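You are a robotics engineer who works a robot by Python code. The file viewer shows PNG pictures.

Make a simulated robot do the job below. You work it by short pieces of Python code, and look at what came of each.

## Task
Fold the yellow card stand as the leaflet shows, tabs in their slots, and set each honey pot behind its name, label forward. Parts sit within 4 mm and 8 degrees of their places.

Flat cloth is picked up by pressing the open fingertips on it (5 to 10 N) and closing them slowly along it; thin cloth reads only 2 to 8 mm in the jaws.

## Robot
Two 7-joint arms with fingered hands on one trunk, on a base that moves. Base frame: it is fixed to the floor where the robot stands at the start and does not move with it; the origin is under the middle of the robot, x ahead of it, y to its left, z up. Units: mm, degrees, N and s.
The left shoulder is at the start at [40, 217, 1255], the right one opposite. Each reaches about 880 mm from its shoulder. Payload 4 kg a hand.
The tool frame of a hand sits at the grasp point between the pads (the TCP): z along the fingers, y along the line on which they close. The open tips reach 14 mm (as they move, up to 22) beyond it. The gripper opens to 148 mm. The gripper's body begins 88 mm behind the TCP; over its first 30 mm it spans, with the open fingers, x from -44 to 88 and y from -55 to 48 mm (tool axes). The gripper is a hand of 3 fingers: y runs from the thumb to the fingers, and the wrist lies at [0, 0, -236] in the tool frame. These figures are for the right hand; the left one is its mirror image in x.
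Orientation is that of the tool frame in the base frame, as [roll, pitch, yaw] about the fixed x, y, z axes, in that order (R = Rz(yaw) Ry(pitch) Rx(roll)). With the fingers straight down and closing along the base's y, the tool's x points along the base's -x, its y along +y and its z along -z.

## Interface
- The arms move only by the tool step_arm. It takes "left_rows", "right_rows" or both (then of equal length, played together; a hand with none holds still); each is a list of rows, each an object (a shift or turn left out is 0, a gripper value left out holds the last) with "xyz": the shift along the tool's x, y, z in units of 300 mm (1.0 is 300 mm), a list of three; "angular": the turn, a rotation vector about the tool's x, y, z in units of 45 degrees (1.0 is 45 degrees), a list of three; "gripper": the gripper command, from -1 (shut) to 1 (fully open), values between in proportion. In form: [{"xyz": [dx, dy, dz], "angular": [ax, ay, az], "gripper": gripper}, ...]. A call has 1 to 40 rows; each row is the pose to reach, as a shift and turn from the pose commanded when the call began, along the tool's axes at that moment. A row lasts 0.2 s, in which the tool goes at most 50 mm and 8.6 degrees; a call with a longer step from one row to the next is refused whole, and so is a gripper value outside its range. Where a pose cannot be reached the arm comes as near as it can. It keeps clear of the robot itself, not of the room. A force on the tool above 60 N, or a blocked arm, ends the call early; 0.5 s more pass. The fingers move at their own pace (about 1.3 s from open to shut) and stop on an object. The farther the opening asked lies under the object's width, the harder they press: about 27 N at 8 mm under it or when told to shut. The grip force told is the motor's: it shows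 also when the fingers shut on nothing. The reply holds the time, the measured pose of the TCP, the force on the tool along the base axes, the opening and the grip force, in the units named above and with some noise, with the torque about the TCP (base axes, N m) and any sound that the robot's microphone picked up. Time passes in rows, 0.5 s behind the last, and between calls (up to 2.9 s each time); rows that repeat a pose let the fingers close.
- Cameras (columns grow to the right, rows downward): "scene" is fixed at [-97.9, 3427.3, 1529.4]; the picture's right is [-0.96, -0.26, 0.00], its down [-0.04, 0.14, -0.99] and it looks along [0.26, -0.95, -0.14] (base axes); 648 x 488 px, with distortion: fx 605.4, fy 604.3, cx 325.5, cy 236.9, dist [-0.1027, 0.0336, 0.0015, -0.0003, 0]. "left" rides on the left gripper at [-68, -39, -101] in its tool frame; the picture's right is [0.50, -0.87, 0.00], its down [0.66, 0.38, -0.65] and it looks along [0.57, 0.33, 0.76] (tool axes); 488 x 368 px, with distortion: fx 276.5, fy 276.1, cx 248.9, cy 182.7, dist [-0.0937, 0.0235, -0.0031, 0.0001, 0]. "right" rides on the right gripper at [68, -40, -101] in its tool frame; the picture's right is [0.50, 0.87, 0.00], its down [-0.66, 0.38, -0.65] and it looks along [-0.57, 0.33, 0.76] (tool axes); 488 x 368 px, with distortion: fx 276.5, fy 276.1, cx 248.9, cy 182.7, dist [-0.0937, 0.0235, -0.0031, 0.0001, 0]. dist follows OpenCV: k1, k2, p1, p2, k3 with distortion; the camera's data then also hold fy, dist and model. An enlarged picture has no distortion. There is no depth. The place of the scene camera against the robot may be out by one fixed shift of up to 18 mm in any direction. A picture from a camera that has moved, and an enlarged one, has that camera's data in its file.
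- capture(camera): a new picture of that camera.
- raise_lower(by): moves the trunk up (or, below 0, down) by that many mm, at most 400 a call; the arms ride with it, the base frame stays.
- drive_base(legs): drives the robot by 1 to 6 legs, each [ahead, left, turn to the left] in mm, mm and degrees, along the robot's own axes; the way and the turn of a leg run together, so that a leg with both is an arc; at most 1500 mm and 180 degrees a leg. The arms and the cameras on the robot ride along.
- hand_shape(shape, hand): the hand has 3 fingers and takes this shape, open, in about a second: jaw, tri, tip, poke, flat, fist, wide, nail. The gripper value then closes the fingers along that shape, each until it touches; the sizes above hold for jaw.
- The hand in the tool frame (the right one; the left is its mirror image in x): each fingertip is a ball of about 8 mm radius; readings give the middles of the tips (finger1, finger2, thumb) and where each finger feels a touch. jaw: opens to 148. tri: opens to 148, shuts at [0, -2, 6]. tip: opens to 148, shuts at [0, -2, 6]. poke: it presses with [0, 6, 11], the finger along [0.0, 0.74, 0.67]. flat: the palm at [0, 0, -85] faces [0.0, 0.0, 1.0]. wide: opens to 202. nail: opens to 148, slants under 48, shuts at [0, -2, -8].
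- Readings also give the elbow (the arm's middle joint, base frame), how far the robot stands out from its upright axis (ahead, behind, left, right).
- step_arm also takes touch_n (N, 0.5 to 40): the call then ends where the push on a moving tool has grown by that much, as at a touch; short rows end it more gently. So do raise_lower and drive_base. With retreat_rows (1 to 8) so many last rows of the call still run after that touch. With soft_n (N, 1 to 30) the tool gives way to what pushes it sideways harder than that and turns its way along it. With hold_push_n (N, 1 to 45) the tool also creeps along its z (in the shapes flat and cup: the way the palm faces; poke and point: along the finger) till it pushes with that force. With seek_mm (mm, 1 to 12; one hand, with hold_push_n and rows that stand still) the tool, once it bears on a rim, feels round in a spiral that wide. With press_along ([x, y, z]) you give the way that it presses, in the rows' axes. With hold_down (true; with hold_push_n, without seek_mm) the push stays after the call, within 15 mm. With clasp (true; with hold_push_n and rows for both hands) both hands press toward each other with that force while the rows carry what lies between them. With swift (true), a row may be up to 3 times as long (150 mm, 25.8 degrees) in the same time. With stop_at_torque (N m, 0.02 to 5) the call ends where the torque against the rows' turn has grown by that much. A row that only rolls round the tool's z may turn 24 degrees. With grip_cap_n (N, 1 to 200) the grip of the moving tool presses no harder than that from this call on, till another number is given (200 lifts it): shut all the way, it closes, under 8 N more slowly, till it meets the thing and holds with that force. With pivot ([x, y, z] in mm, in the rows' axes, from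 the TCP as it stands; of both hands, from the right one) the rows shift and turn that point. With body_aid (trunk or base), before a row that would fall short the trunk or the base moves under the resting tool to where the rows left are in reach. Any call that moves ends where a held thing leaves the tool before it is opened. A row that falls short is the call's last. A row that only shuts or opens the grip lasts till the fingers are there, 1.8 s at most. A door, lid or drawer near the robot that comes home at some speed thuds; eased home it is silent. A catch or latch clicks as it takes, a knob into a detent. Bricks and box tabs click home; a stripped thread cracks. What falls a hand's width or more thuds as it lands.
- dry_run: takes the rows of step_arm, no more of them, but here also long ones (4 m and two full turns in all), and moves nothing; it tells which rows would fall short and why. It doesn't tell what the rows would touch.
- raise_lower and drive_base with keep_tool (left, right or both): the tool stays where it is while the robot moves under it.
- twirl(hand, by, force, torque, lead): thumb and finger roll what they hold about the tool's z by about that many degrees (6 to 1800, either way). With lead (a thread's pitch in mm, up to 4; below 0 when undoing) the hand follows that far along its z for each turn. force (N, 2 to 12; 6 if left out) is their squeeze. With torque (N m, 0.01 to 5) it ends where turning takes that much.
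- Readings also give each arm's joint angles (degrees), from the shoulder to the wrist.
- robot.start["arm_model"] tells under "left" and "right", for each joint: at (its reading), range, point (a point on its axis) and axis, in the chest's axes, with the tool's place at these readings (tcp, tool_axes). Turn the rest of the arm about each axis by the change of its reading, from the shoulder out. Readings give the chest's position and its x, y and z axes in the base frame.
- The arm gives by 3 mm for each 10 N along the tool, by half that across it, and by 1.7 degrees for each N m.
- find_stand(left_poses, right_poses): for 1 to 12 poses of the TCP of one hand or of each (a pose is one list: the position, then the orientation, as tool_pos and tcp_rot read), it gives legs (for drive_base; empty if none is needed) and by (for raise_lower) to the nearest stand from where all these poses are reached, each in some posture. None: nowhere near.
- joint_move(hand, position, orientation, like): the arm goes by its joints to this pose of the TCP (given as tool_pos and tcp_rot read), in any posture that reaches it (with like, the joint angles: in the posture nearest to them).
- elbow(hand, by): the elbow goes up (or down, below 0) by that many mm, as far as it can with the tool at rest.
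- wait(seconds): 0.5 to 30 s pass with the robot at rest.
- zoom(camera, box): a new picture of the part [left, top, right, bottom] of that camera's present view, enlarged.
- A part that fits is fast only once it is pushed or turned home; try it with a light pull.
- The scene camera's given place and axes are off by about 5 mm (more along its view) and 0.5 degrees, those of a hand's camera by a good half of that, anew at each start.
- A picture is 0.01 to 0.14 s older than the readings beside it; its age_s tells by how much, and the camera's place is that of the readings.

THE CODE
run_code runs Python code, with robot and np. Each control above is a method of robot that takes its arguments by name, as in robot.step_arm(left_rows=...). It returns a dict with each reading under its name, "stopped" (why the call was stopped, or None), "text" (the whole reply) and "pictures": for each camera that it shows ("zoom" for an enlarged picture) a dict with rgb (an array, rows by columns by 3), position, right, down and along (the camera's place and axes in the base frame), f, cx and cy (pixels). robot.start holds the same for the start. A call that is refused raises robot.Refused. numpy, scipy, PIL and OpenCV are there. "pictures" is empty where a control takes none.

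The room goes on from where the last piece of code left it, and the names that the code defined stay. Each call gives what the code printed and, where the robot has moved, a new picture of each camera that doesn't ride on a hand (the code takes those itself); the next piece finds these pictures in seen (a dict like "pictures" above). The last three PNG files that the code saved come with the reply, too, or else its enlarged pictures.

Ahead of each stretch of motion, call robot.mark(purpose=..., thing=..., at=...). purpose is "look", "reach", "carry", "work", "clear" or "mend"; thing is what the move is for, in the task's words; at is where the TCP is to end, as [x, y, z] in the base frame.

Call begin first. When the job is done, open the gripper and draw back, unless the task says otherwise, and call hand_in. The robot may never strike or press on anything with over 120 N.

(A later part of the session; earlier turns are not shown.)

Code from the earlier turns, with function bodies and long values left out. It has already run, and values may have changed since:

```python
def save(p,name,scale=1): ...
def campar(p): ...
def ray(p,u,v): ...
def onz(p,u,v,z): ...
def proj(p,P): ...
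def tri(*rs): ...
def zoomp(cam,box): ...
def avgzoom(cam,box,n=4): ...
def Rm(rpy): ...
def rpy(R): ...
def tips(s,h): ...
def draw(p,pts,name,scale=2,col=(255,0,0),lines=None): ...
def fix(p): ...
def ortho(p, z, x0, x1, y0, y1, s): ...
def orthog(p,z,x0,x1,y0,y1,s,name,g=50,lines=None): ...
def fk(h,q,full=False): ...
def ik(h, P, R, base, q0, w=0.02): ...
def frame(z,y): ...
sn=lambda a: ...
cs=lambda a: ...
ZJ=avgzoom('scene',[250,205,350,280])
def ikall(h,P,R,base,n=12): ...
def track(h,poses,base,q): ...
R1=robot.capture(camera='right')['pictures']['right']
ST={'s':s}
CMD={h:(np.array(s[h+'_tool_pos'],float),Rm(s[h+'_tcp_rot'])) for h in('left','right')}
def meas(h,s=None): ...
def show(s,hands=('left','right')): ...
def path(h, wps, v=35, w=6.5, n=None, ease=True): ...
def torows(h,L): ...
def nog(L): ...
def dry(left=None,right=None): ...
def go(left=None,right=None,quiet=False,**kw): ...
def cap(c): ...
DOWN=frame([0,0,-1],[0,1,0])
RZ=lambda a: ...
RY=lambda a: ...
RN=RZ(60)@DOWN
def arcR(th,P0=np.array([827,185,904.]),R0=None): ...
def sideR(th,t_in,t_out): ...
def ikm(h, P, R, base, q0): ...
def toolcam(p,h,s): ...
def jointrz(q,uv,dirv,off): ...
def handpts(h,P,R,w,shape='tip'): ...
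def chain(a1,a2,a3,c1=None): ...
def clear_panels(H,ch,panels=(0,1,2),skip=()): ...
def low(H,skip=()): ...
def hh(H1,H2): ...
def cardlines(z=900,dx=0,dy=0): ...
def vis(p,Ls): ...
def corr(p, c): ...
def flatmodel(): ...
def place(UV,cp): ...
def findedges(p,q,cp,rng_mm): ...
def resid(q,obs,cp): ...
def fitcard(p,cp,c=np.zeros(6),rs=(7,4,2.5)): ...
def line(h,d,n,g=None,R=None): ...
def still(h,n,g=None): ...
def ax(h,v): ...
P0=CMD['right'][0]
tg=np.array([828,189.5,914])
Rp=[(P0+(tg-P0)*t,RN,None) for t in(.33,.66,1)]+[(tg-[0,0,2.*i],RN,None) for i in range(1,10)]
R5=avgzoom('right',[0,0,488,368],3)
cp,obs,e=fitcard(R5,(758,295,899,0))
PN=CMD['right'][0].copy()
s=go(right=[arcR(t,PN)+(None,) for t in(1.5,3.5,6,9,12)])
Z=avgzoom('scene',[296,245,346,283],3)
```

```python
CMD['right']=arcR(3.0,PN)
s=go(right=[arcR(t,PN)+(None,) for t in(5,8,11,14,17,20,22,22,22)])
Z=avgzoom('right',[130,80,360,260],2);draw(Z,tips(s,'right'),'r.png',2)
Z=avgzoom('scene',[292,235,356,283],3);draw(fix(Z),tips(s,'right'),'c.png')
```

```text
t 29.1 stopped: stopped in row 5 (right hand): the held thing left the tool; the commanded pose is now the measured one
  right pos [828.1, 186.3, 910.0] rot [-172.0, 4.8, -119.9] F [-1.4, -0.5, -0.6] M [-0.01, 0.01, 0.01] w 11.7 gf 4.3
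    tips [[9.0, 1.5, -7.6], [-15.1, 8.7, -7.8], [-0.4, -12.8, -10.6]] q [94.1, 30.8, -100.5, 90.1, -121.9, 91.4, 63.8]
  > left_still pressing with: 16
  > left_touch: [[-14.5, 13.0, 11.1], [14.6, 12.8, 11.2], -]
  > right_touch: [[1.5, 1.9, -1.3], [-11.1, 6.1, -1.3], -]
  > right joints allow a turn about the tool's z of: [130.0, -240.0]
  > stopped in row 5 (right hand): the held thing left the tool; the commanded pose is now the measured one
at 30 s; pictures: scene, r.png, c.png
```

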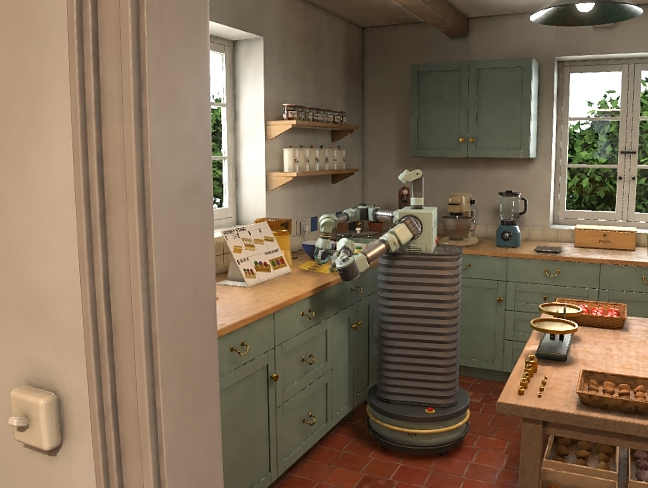

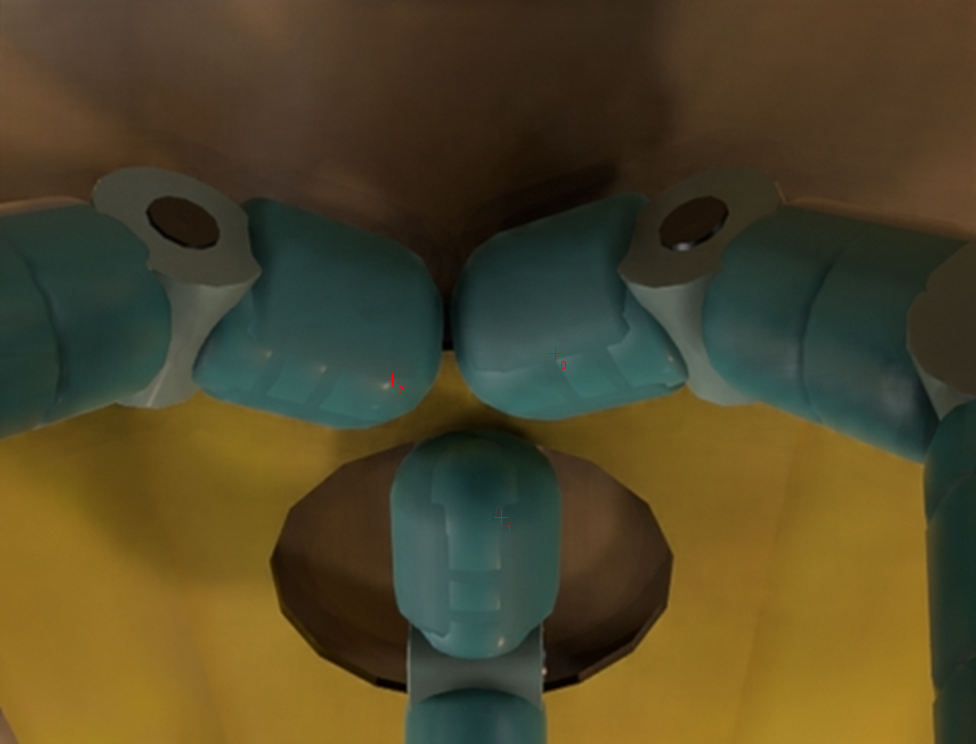

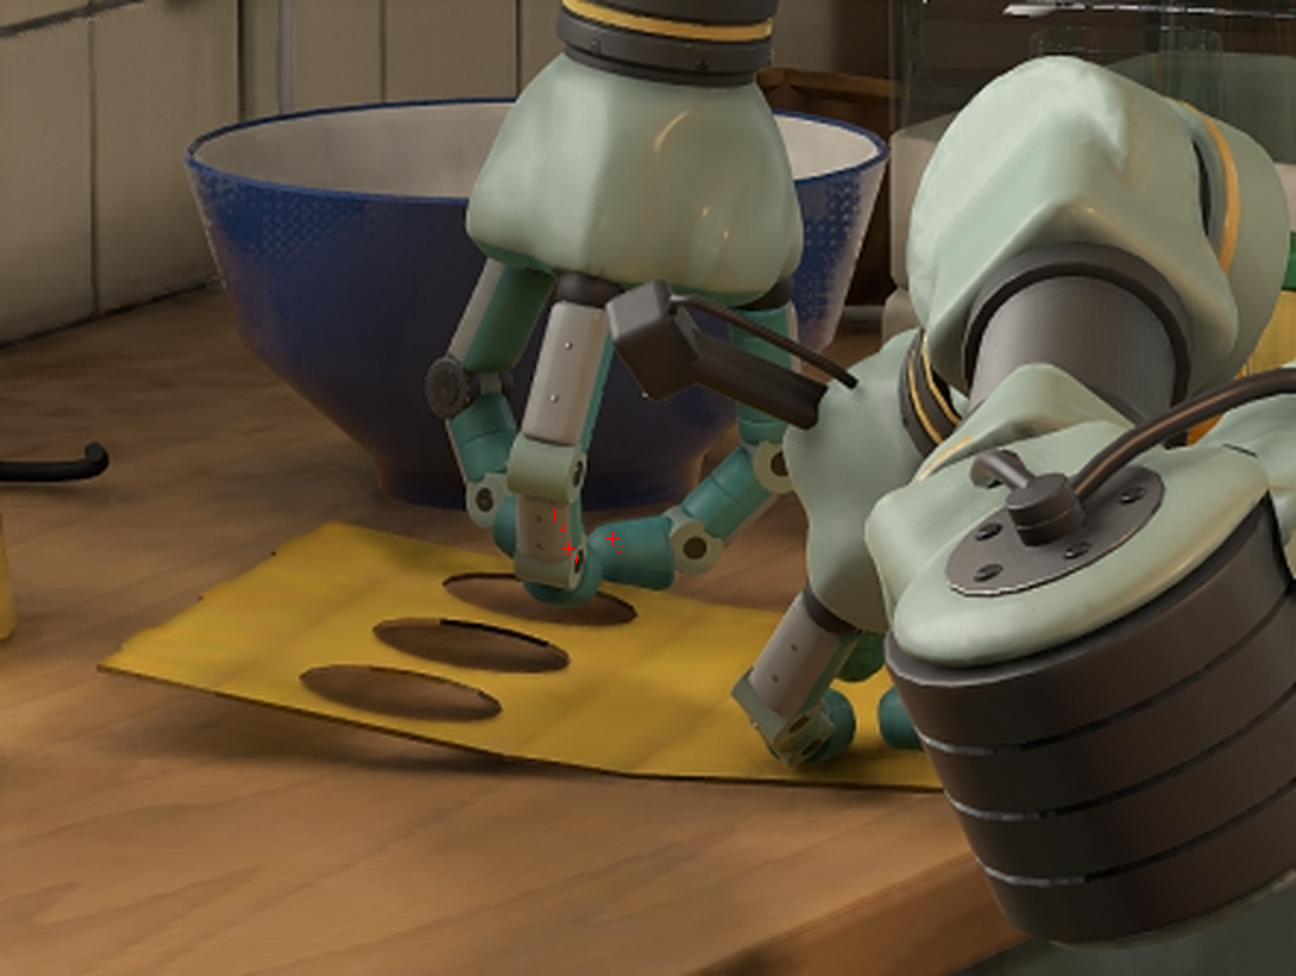

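```python
def angR(): return float(np.degrees(np.arctan2(meas('right')[1][0,2],-meas('right')[1][2,2])))
print(angR())
PN=np.array([828.6,187.5,900.0]);C1=PN+np.array([-73.4,0,0.3])
CMD['right']=(np.array([828.1,187,910.3]),arcR(angR(),PN)[1])
s=go(right=[arcR(t,PN)+(0,) for t in(10,12,15,18,21,24,27,30,30,30)],grip_cap_n=9)
print(angR())
Z=avgzoom('right',[130,80,360,260],2);draw(Z,tips(s,'right'),'r.png',2)
Z=avgzoom('scene',[292,235,356,283],3);draw(fix(Z),tips(s,'right'),'c.png')
```

```text
9.320426532481314
t 34.4 stopped: None
  right pos [818.7, 187.2, 936.8] rot [-153.8, 14.6, -116.6] F [-0.5, 1.1, -3.1] M [-0.01, 0.01, 0.01] w 9.3 gf 8.8
    tips [[7.7, -0.6, -7.6], [-15.1, 8.7, -7.8], [-0.4, -10.3, -10.8]] q [95.3, 37.1, -101.6, 112.4, -145.2, 88.5, 86.0]
  > left_mean force: [-0.95, 0.46, 14.56]
  > left_still pressing with: 16
  > left_touch: [[-13.3, 13.0, 10.9], [14.5, 12.3, 11.2], -]
  > right_mean force: [-0.57, 0.9, -1.97]
  > right_touch: [[1.3, -0.6, -2.3], [-10.6, 4.5, 0.2], -]
  > right joints allow a turn about the tool's z of: [110.0, -290.0]
29.738994117811174
at 36 s; pictures: scene, r.png, c.png
```

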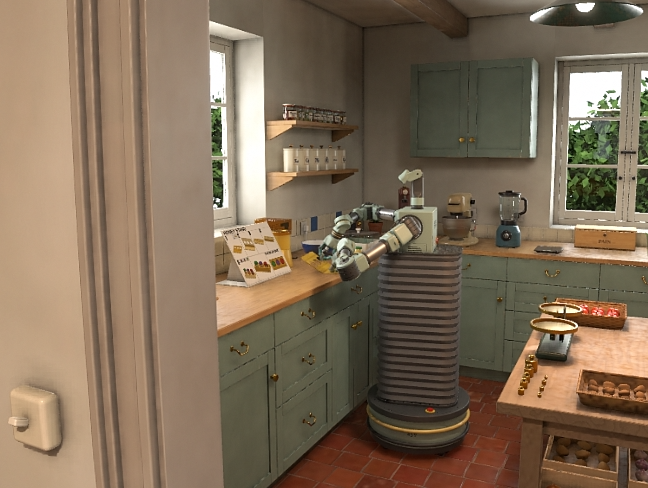

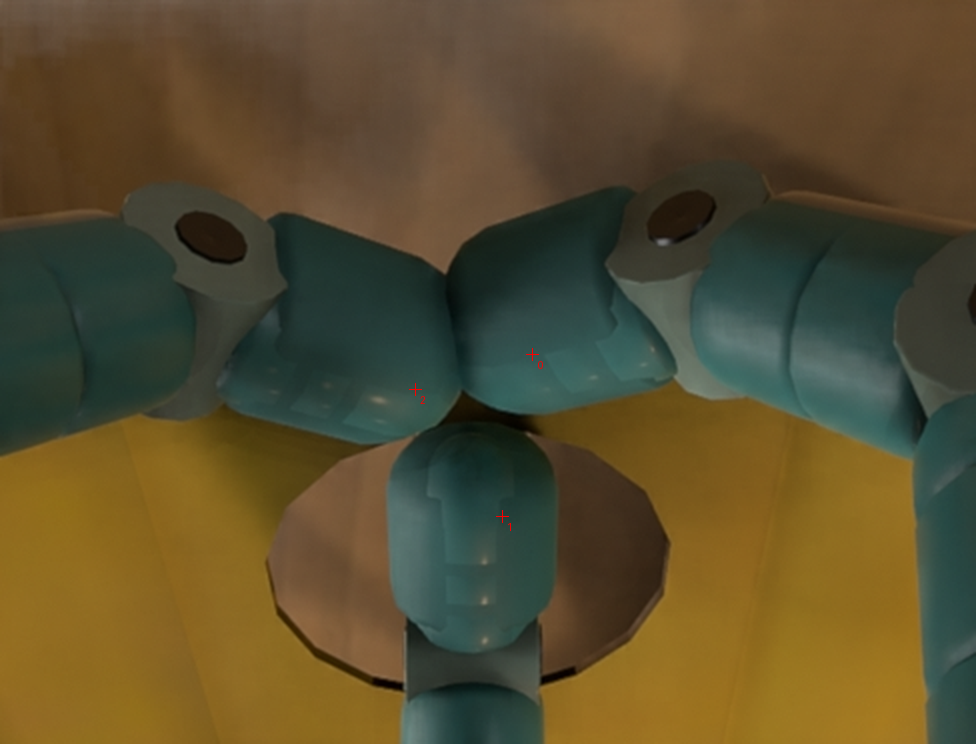

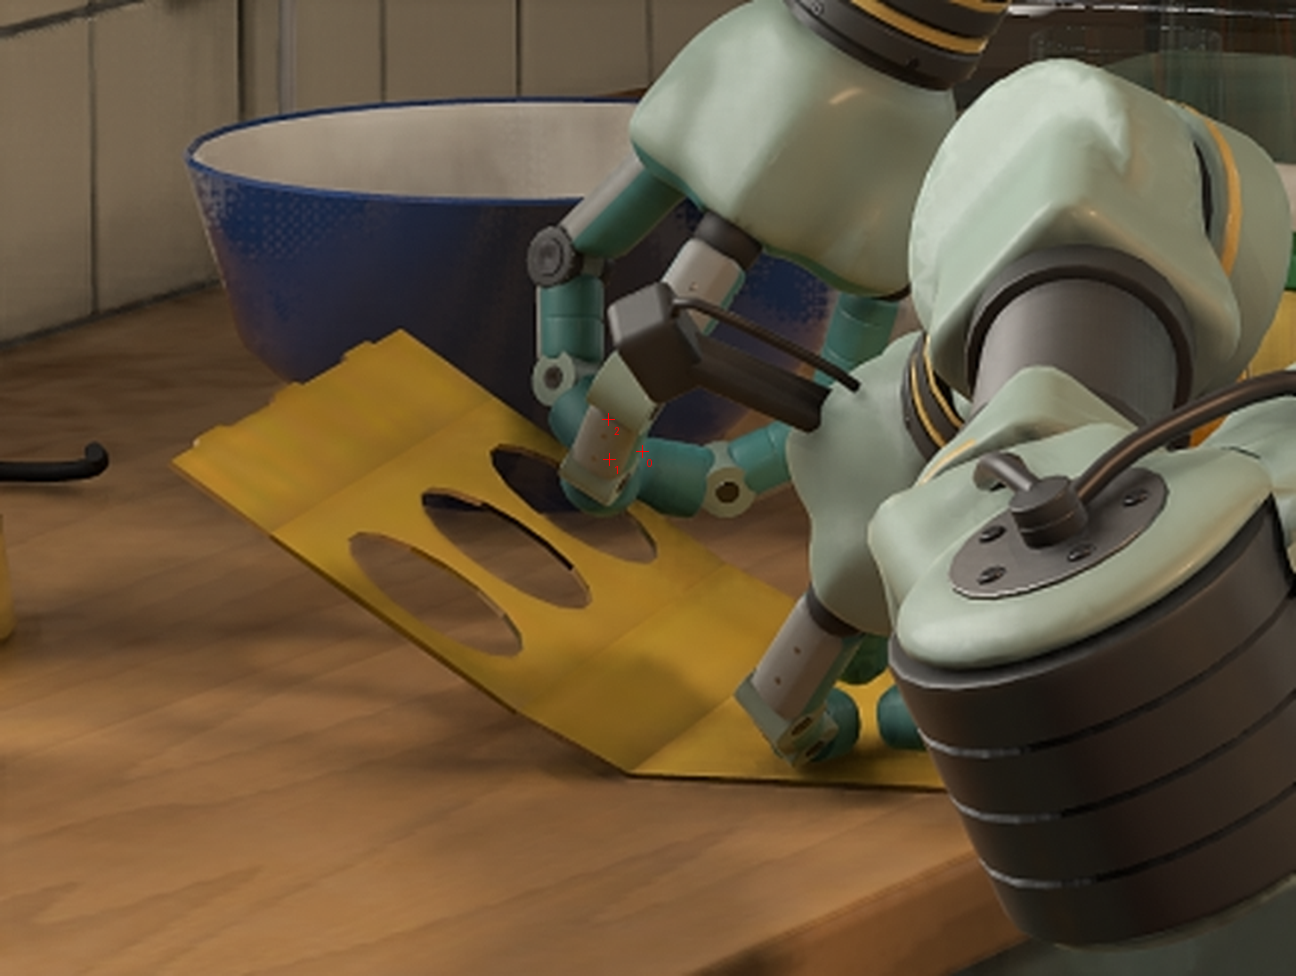

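```python
t=dry(right=[arcR(t,PN)+(None,) for t in(33,36,39,42,44,46,48,50,52,54,56)])
```

```text
right hand would fall short: row 9, 10, 11 (row 9: joint 3, 5 at its end (1 is at the shoulder); short by 5.0 mm and 5.0 degrees; another posture of the arm reaches the last pose; with body_aid the robot looks for a place from which the rows are in reach)
right fingertips at the last pose, as now bent (base frame): [[788.0, 182.0, 962.0], [791.0, 206.0, 966.0], [793.0, 183.0, 975.0]]
at 38 s; pictures: scene
```

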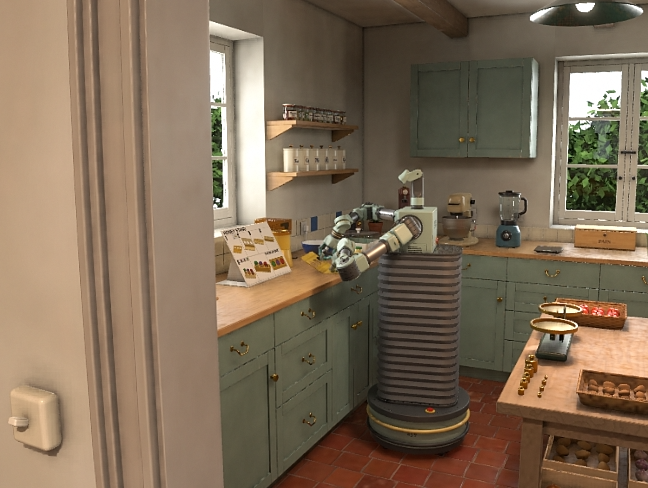

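```python
Rp=[(arcR(a,PN)[0],arcR(b,PN)[1],None) for a,b in[(33,33),(36,36),(39,38),(42,40),(45,41),(48,42),(50,42),(50,42),(50,42),(50,42)]]
s=go(right=Rp)
Z=avgzoom('scene',[292,235,356,283],2);draw(fix(Z),tips(s,'right'),'a.png');ZA50=Z
if not s['stopped']:
    robot.mark(purpose='clear',thing='yellow card stand: let go of the strip',at=[float(a) for a in CMD['right'][0]])
    s=go(right=still('right',2,46))
    Z=avgzoom('scene',[292,235,356,283],3);draw(fix(Z),tips(s,'right'),'c.png');ZB50=Z
    save(cap('right'),'r.png',2)
```

```text
t 42.4 stopped: None
  right pos [802.6, 187.0, 956.2] rot [-142.4, 19.5, -113.3] F [-0.6, 1.3, -1.1] M [0.01, -0.02, 0.04] w 8.7 gf 9.3
    tips [[7.7, -0.6, -7.6], [-15.1, 8.7, -7.8], [0.4, -11.0, -10.4]] q [96.0, 39.3, -104.6, 124.7, -163.1, 93.8, 96.3]
  > left_mean force: [-1.58, -1.27, 15.06]
  > left_still pressing with: 16
  > left_touch: [[-12.8, 13.0, 10.5], [13.9, 13.0, 10.7], -]
  > right_mean force: [0.23, 1.02, -1.31]
  > right_touch: [[1.6, -0.1, -2.5], [-11.6, 3.5, -0.1], -]
  > right joints allow a turn about the tool's z of: [80.0, -310.0]
t 44.9 stopped: None
  right pos [803.9, 188.4, 956.5] rot [-142.4, 19.5, -113.3] F [-0.3, 0.4, 0.1] M [0.03, 0.01, 0.02] w 47.1 gf 0.0
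    tips [[26.0, 15.6, -8.3], [-26.5, 15.7, -8.7], [-0.2, -30.7, -8.8]] q [96.1, 39.1, -104.5, 124.6, -163.0, 93.9, 96.3]
  > left_mean force: [-1.56, -1.39, 15.03]
  > left_still pressing with: 16
  > left_touch: [[-12.9, 12.0, 11.3], [13.4, 13.2, 10.5], -]
  > right_mean force: [-0.01, 0.06, -0.59]
  > right joints allow a turn about the tool's z of: [80.0, -310.0]
at 45 s; pictures: scene, a.png, c.png, r.png
```

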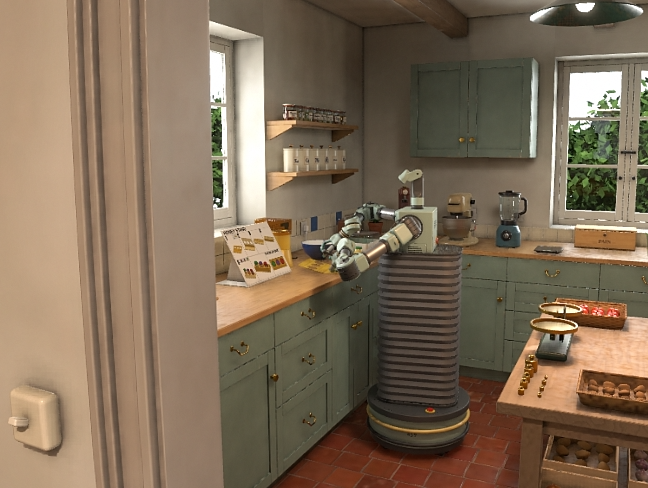

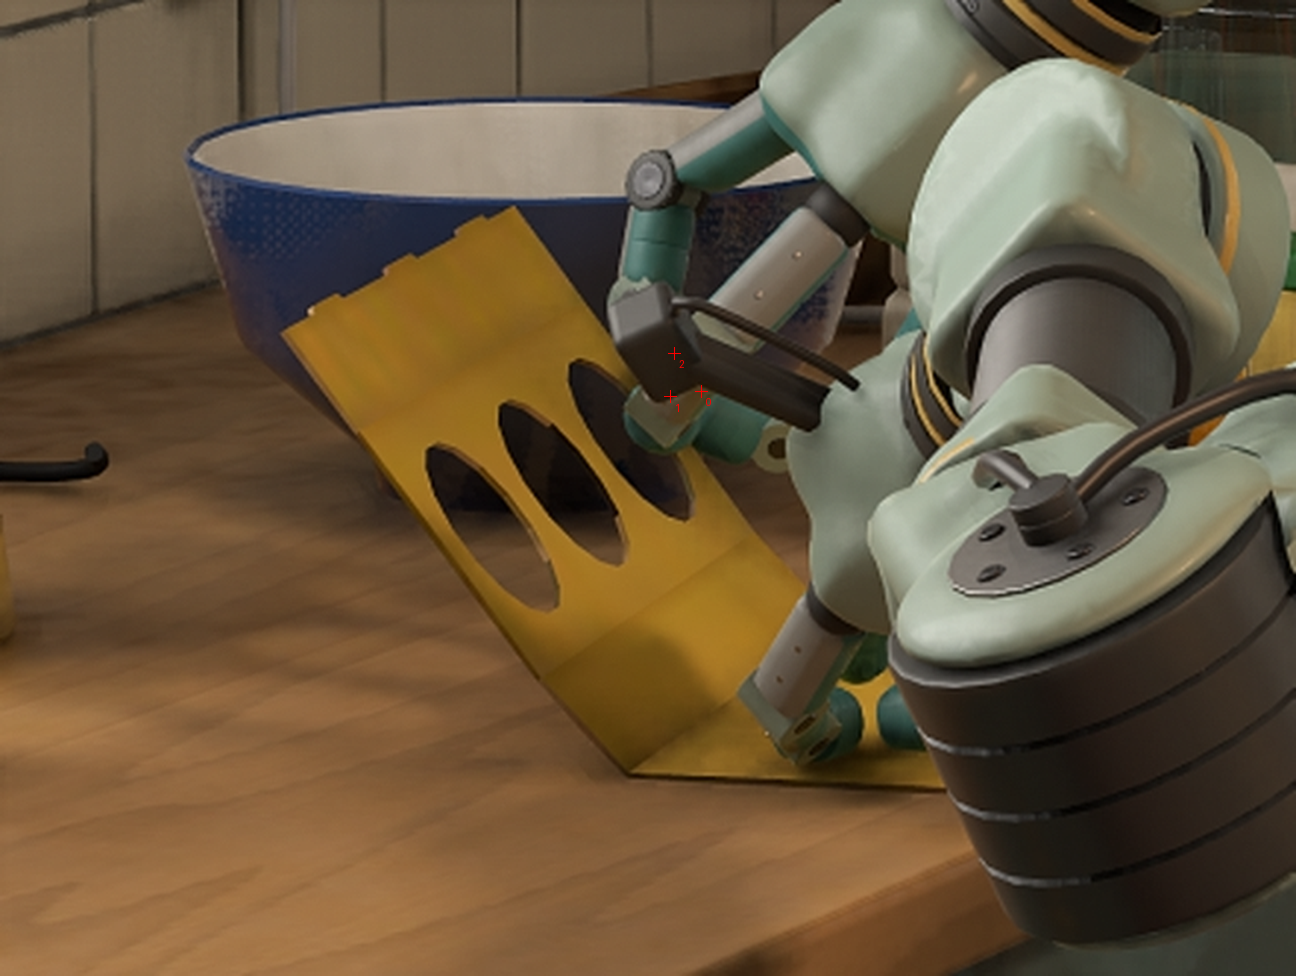

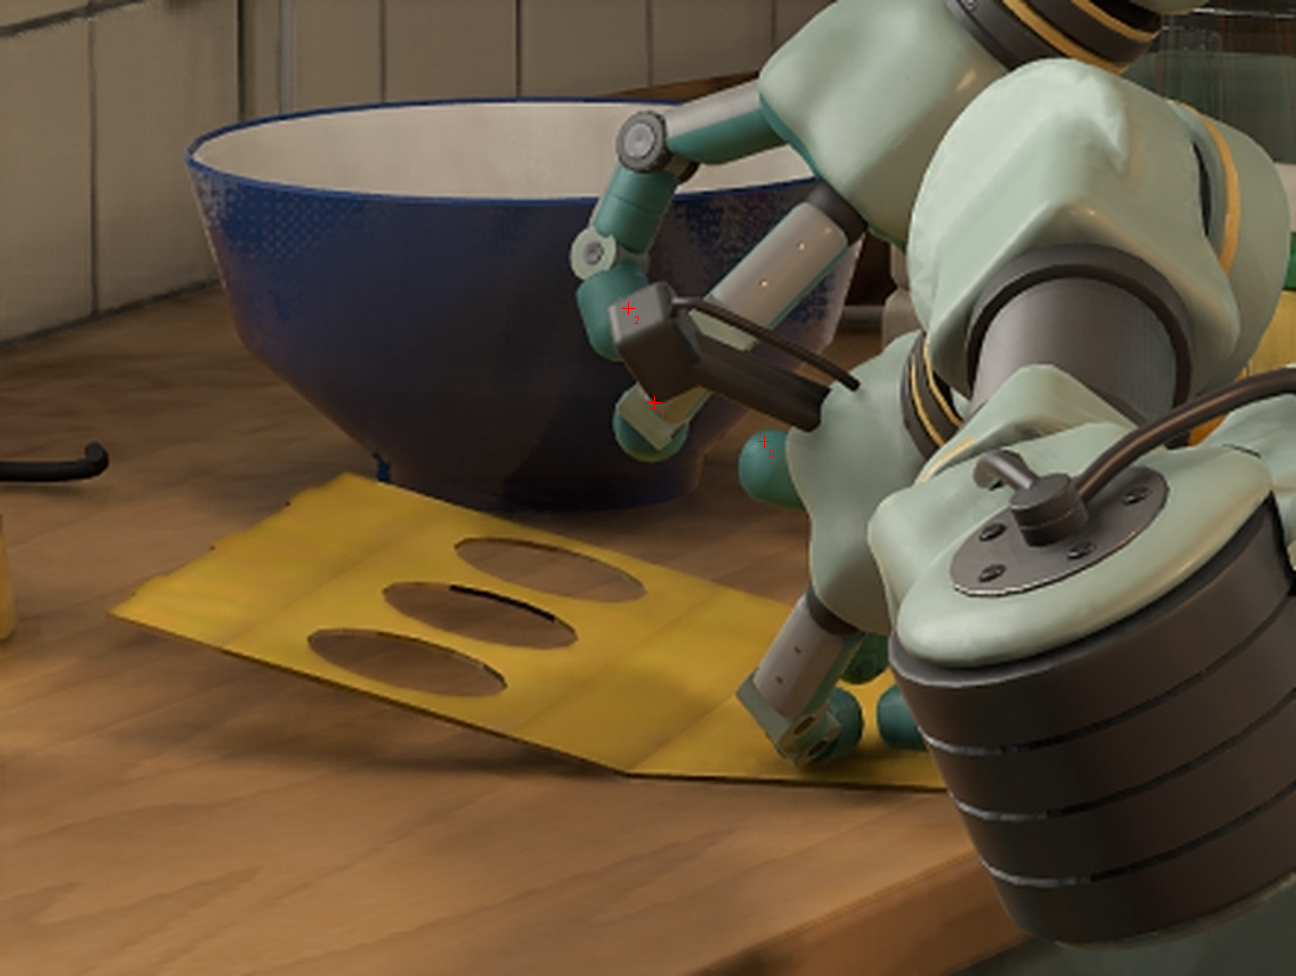

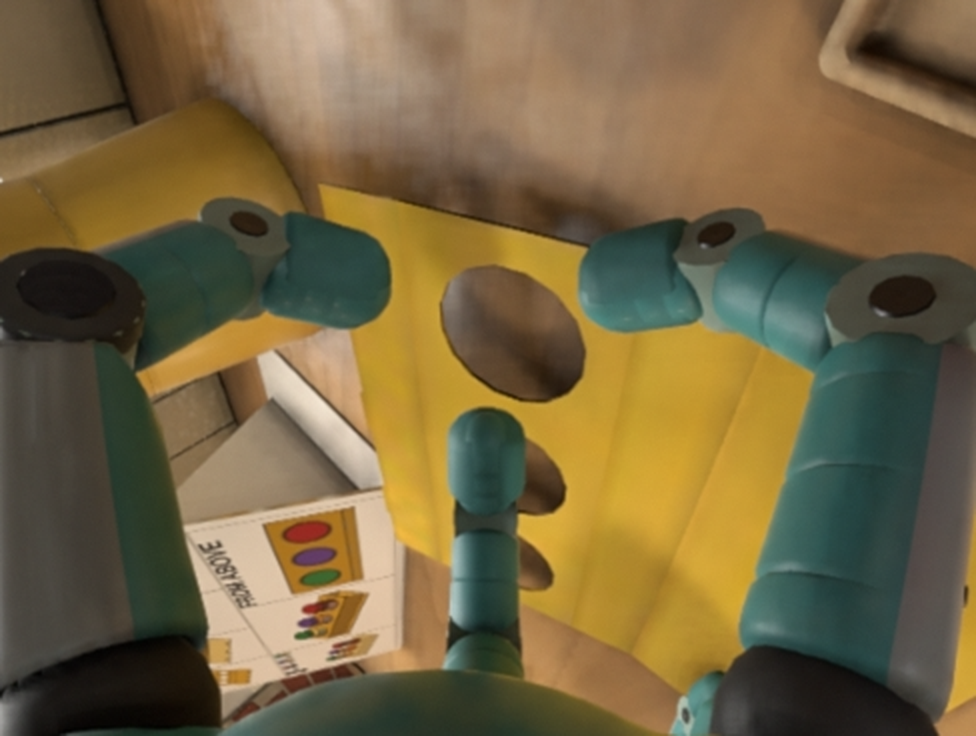

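```python
def ony(p,u,v,y):
    o,d=ray(p,u,v);return o+d*(y-o[1])/d[1]
def profile(Z,uvs,y=407.5,sc=2):
    P=np.array([ony(fix(Z),u/sc-.5,v/sc-.5,y) for u,v in uvs])[:,[0,2]];d=np.diff(P,axis=0)
    print(P.round(1).tolist(),'len',np.linalg.norm(d,axis=1),'ang',np.degrees(np.arctan2(d[:,1],d[:,0]))%360);return P
profile(ZA50,[(630,775),(541,680),(359,433),(283,333)])
profile(ZB50,[(628,774),(508,735),(108,613)])
def foldlines(a1,a2,a3,c1=(755.2,900.3),yc=297.5,yaw=0,a0=0):
    ch=chain(a1,a2,a3,(0,0));Ls=[]
    ch=np.vstack([[-94.5*cs(a0),-94.5*sn(a0)],ch])
    def W(xz,v):
        xz=np.atleast_2d(xz);v=np.broadcast_to(v,len(xz))
        return np.stack([c1[0]+xz[:,0]*cs(yaw)-v*sn(yaw),yc+xz[:,0]*sn(yaw)+v*cs(yaw),c1[1]+xz[:,1]],1)
    for i in range(4):
        for v in(-110,110): Ls.append(W(np.linspace(ch[i],ch[i+1],12),v))
    for i in range(5): Ls.append(W(np.tile(ch[i],(25,1)),np.linspace(-110,110,25)))
    m=(ch[2]+ch[3])/2;u=(ch[3]-ch[2])/81.2;a=np.radians(np.arange(0,361,10))
    for v in(-70,0,70):
        Ls.append(W(m+np.outer(27*np.cos(a),u),v+27*np.sin(a)))
        e=ch[0]/94.5;Ls.append(W(np.outer([79.3,82.7,82.7,79.3,79.3],e),v+np.array([-14,-14,14,14,-14])))
    return Ls
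CR=np.array([3.5,0,0,0,0,0.])
Rv=cap('right');draw(Rv,None,'r.png',3,lines=vis(Rv,[ (L-0) for L in foldlines(15.5,-1,0,(759,899.8),293.5)]))
```

```text
[[752.9, 898.3], [776.9, 922.3], [826.3, 985.4], [846.9, 1011.0]] len [33.97 80.11 32.86] ang [44.85 52.   51.1 ]
[[753.4, 898.6], [785.9, 907.2], [895.5, 934.1]] len [ 33.65 112.77] ang [14.84 13.78]
at 45 s; pictures: r.png
```

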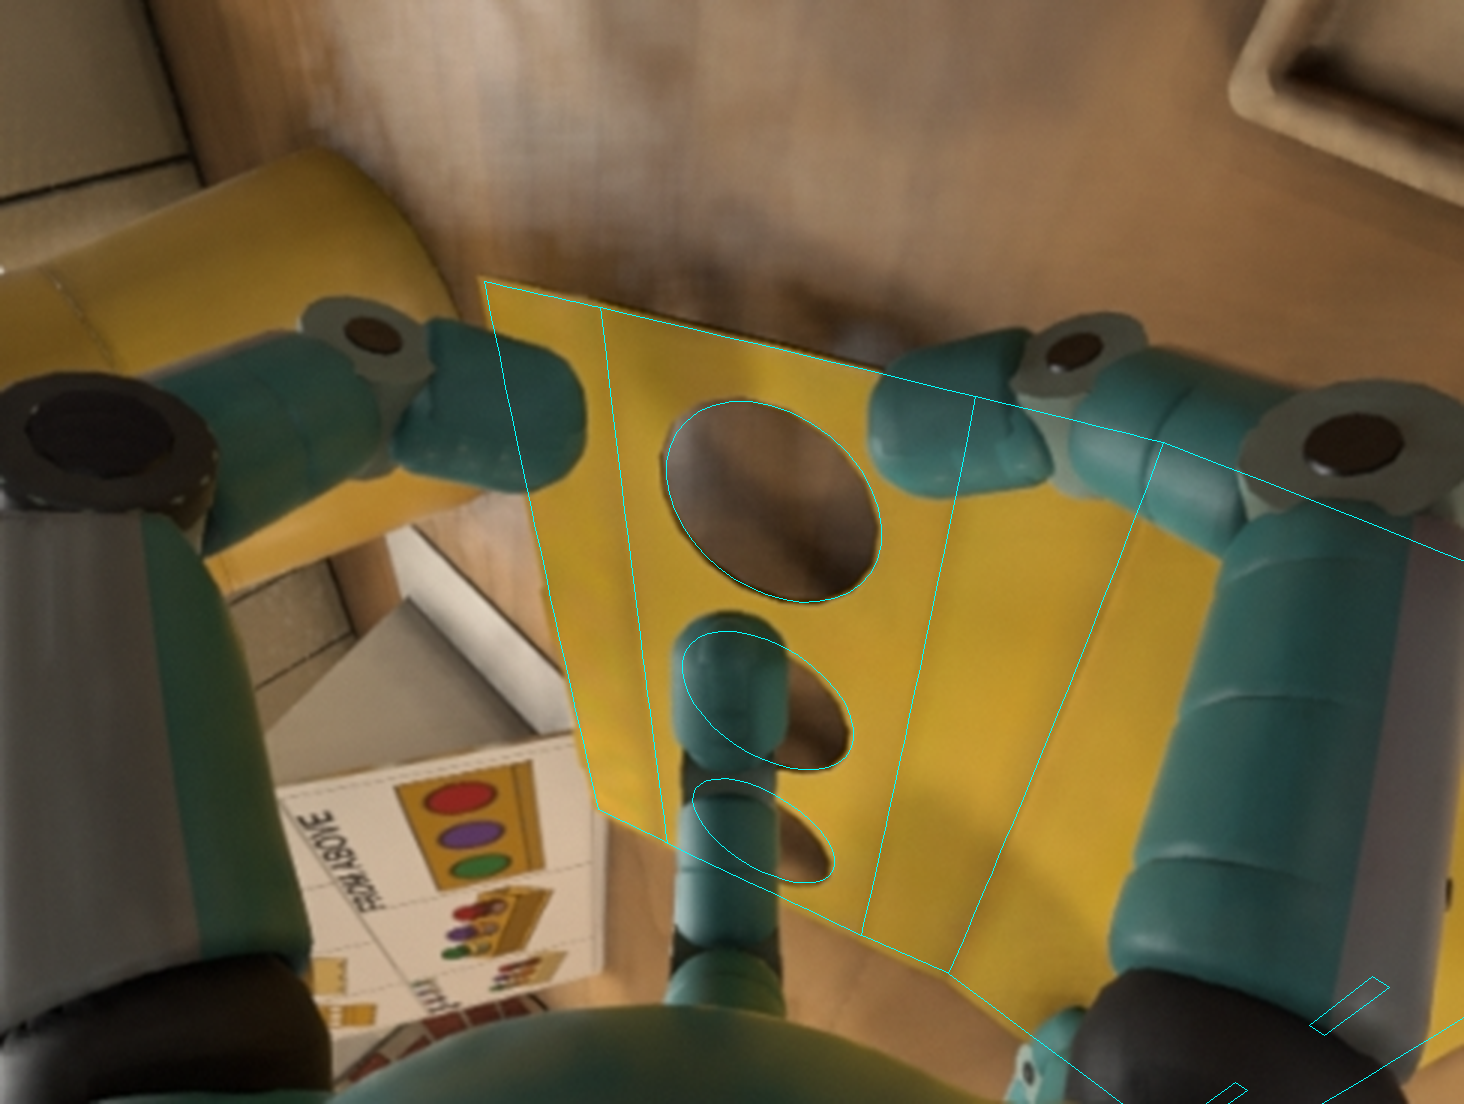

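```python
orthog(R1,900,860,1150,130,460,2.5,'a.png',g=20)
ZJf=fix(ZJ)
for nm,uv in [('base front',(554,790)),('waist',(524,570)),('rim',(537,345)),('cover top',(541,182))]:
    print(nm,[ony(ZJf,uv[0]/2,uv[1]/2,y).round(0) for y in(200,255,310)])
for nm,uv in [('leaflet top right',(216,216)),('bottom right',(537,860))]:
    print(nm,[ony(ZJf,uv[0]/2,uv[1]/2,y).round(0) for y in(380,410)])
```

```text
base front [array([991., 200., 886.]), array([972., 255., 898.]), array([954., 310., 909.])]
waist [array([1004.,  200.,  984.]), array([985., 255., 994.]), array([ 967.,  310., 1003.])]
rim [array([ 997.,  200., 1084.]), array([ 978.,  255., 1092.]), array([ 960.,  310., 1100.])]
cover top [array([ 994.,  200., 1156.]), array([ 976.,  255., 1163.]), array([ 958.,  310., 1170.])]
leaflet top right [array([1077.,  380., 1160.]), array([1066.,  410., 1163.])]
bottom right [array([938., 380., 893.]), array([928., 410., 900.])]
at 45 s; pictures: a.png
```

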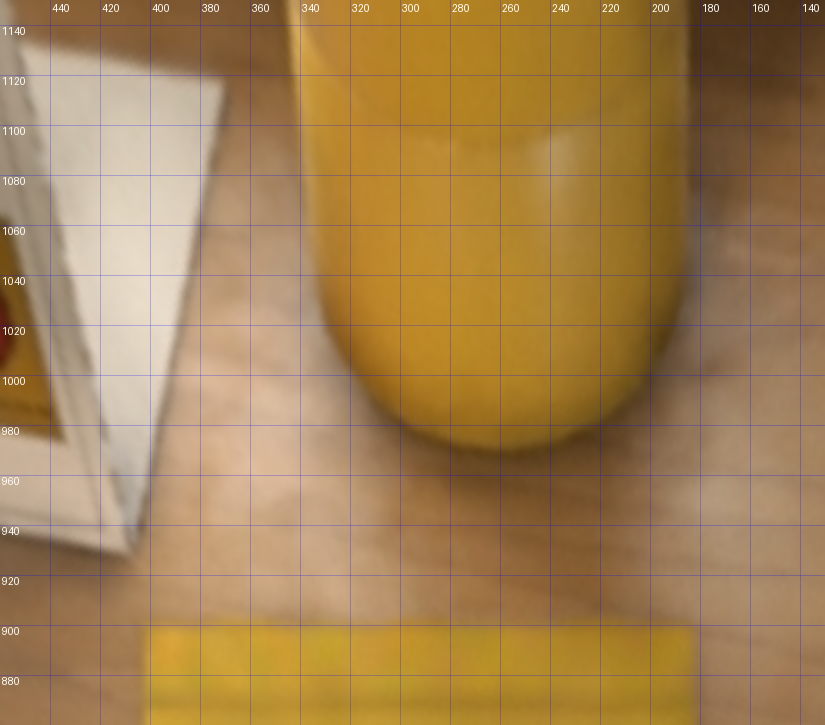

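```python
RF=RZ(90)@DOWN
RFl=lambda a:RY(-a)@RF
robot.mark(purpose='reach',thing='yellow card stand: far edge of the flap',at=[895,245,913])
Rp=path('right',[([822,205,985],RY(-28)@RZ(72)@DOWN,None),([862,232,995],RFl(13),None)],n=8)
print([(clear_panels(handpts('right',*a,'nail'),chain(15,-1,0,(755.2,900.3)))[0],hh(handpts('right',*a,'nail'),handpts('left',*meas('left'),8))[0]) for a in Rp])
s=go(right=nog(Rp))
s=robot.hand_shape(shape='poke',hand='right');ST['s']=s;show(s,['right'])
Z=avgzoom('scene',[280,215,360,283],3);draw(fix(Z),tips(s,'right'),'c.png');ZPK=Z;SPK=s
Rv=cap('right');draw(Rv,tips(s,'right'),'r.png',2,lines=vis(Rv,foldlines(15.3,-1,0,(759,899.8),295)))
```

```text
[(32.0, 110.4), (40.7, 111.6), (49.0, 113.2), (54.3, 114.8), (57.5, 117.2), (59.3, 120.6), (59.7, 124.5), (59.0, 128.4)]
t 47.2 stopped: None
  right pos [863.4, 232.7, 994.9] rot [-167.1, 0.2, -90.2] F [-0.2, 0.5, 0.1] M [-0.04, 0.04, 0.01] w 47.1 gf 0.1
    tips [[26.0, 15.6, -8.3], [-26.5, 15.7, -8.7], [-0.2, -30.7, -8.8]] q [104.5, 22.3, -103.9, 81.0, -113.8, 91.9, 31.6]
  > left_still pressing with: 16
  > left_touch: [[-13.3, 12.5, 10.3], [12.5, 13.1, 11.2], -]
  > right joints allow a turn about the tool's z of: [160.0, -200.0]
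t 48.8 stopped: None
  right pos [863.0, 232.8, 994.5] rot [-167.1, 0.2, -90.3] F [-0.2, -0.3, 0.2] M [-0.01, -0.04, -0.01] w 0.2 gf 0.1
    tips [[15.1, 8.8, -30.6], [-14.8, 7.9, -29.8], [0.0, 3.2, 5.4]] q [104.5, 22.3, -103.9, 81.1, -113.8, 91.9, 31.6]
  > left_still pressing with: 16
  > left_touch: [[-13.3, 13.3, 10.7], [13.4, 12.9, 11.1], -]
at 49 s; pictures: scene, c.png, r.png
```

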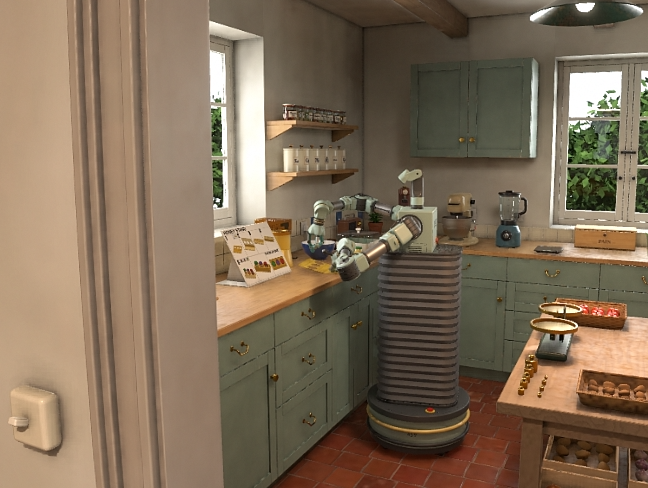

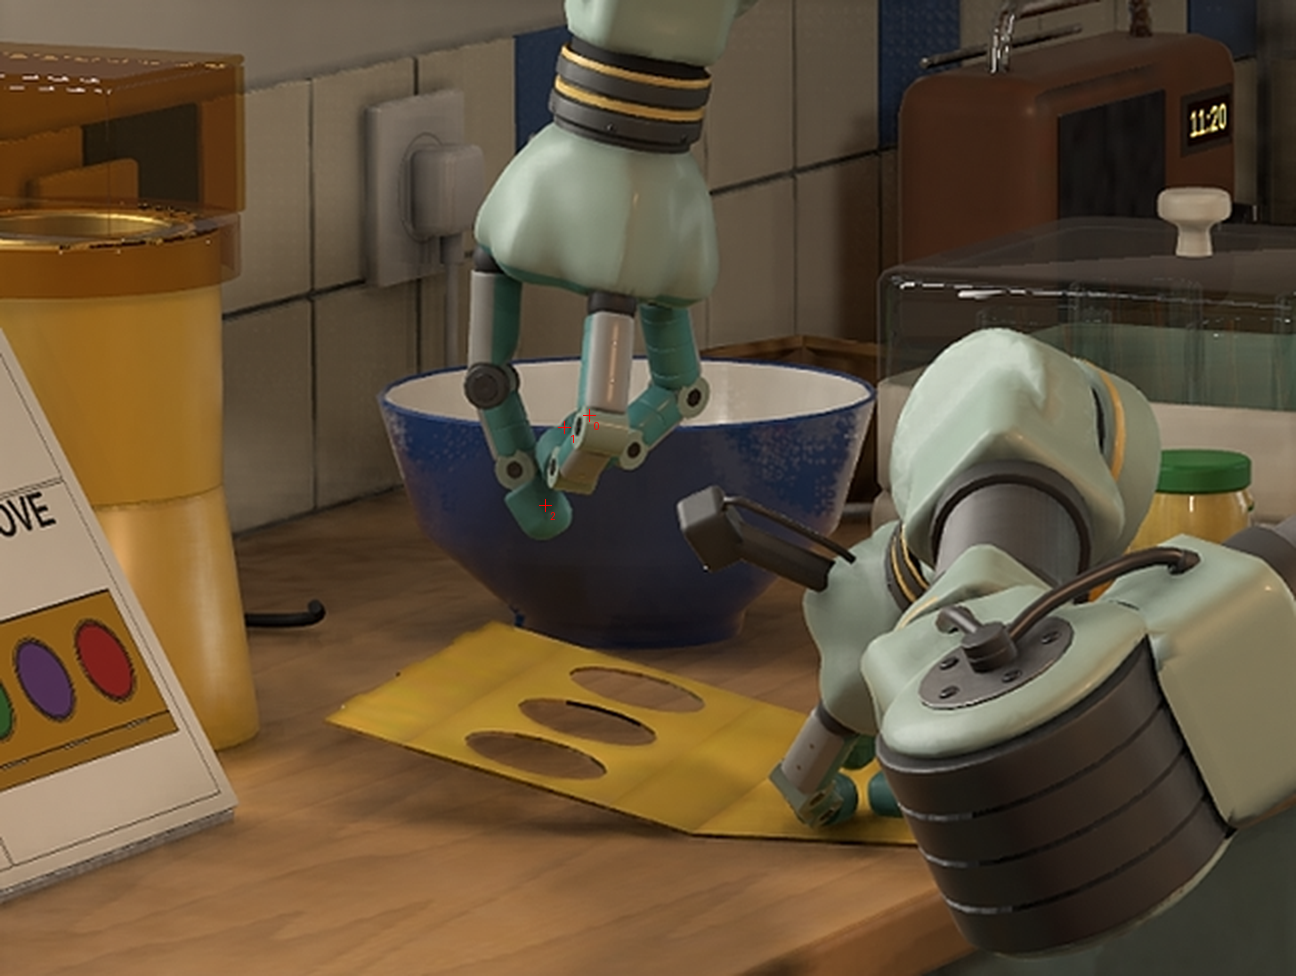

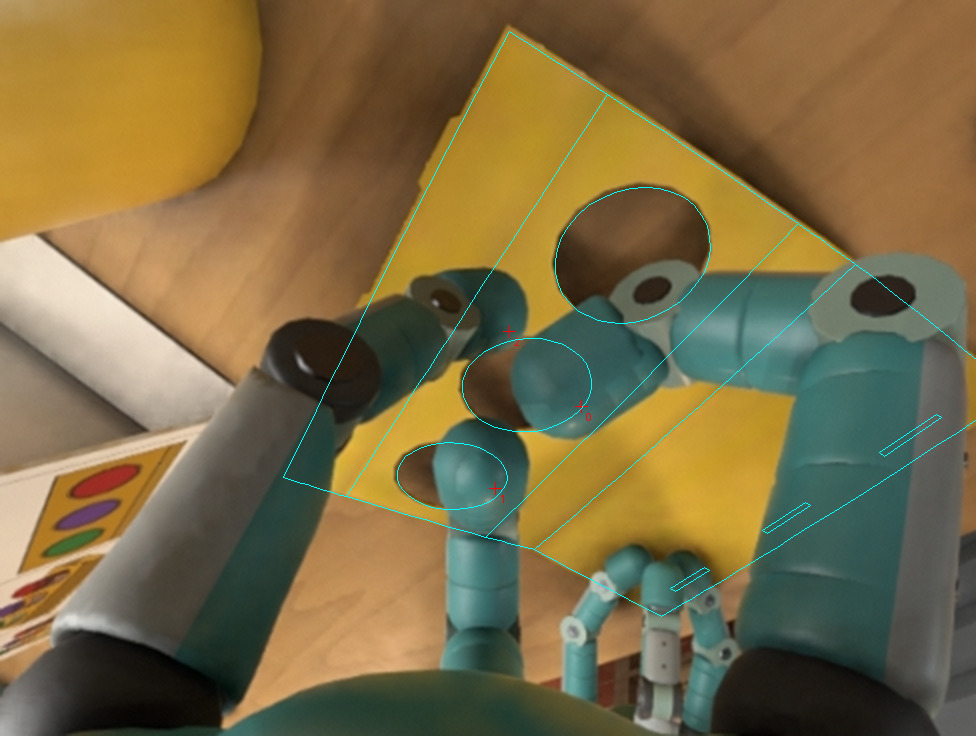

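```python
BALL=np.array([0,3.2,5.4])
def ballpose(B,R): return (np.array(B,float)-R@BALL,R,None)
CMD['right']=(np.array([863.0,232.6,994.7]),CMD['right'][1])
YB=243
Rp=nog(path('right',[ballpose([905,YB,955],RFl(4)),ballpose([911,YB,933],RFl(2)),ballpose([906,YB,923],RFl(1)),ballpose([895.5,YB,922],RFl(1))],n=11))
print(np.array([a[0] for a in Rp]))
def hook(phi):
    r=np.interp(phi,[9,20,35,60],[141.4,140,138.5,137.5]);lean=np.interp(phi,[9,30,60,104],[1,3,12,25])
    return ballpose([755.2+r*cs(phi),YB,900.3+r*sn(phi)],RFl(lean))
t=dry(right=Rp+[hook(p) for p in range(14,106,10)])
```

```text
[[871.12 234.8  991.93]
 [879.19 236.99 988.25]
 [887.36 239.13 983.35]
 [895.27 241.05 977.05]
 [902.25 242.45 969.47]
 [907.57 243.   961.1 ]
 [911.62 243.   951.22]
 [913.89 243.   940.93]
 [911.96 243.   931.54]
 [906.69 243.   927.97]
 [898.61 243.   927.46]]
every row is in reach
right fingertips at the last pose, as now bent (base frame): [[701.0, 229.0, 1065.0], [703.0, 259.0, 1064.0], [722.0, 244.0, 1035.0]]
at 49 s; pictures: scene
```

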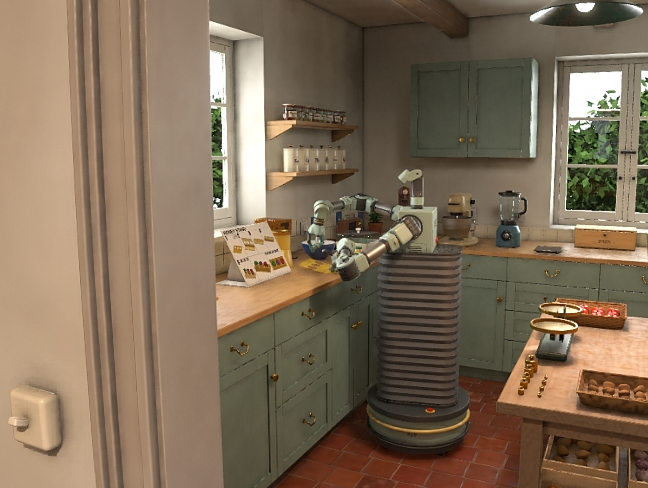

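```python
s=go(right=Rp+[hook(p) for p in(11,14,18)])
Z=avgzoom('scene',[286,235,350,283],3);draw(fix(Z),tips(s,'right'),'c.png')
Z=avgzoom('right',[130,80,360,260],2);draw(Z,tips(s,'right'),'r.png',2)
```

```text
t 52.1 stopped: None
  right pos [892.2, 243.4, 949.5] rot [-178.4, 0.0, -90.2] F [0.0, -1.1, -0.3] M [0.0, -0.01, 0.01] w 0.2 gf 0.1
    tips [[16.9, 9.0, -31.3], [-16.0, 9.5, -32.1], [-0.3, 0.0, 5.9]] q [98.4, 10.9, -106.6, 52.9, -105.5, 98.5, 10.5]
  > left_still pressing with: 16
  > left_touch: [[-13.0, 12.5, 11.4], [12.9, 13.6, 10.9], -]
  > right joints allow a turn about the tool's z of: [170.0, -180.0]
at 52 s; pictures: scene, c.png, r.png
```

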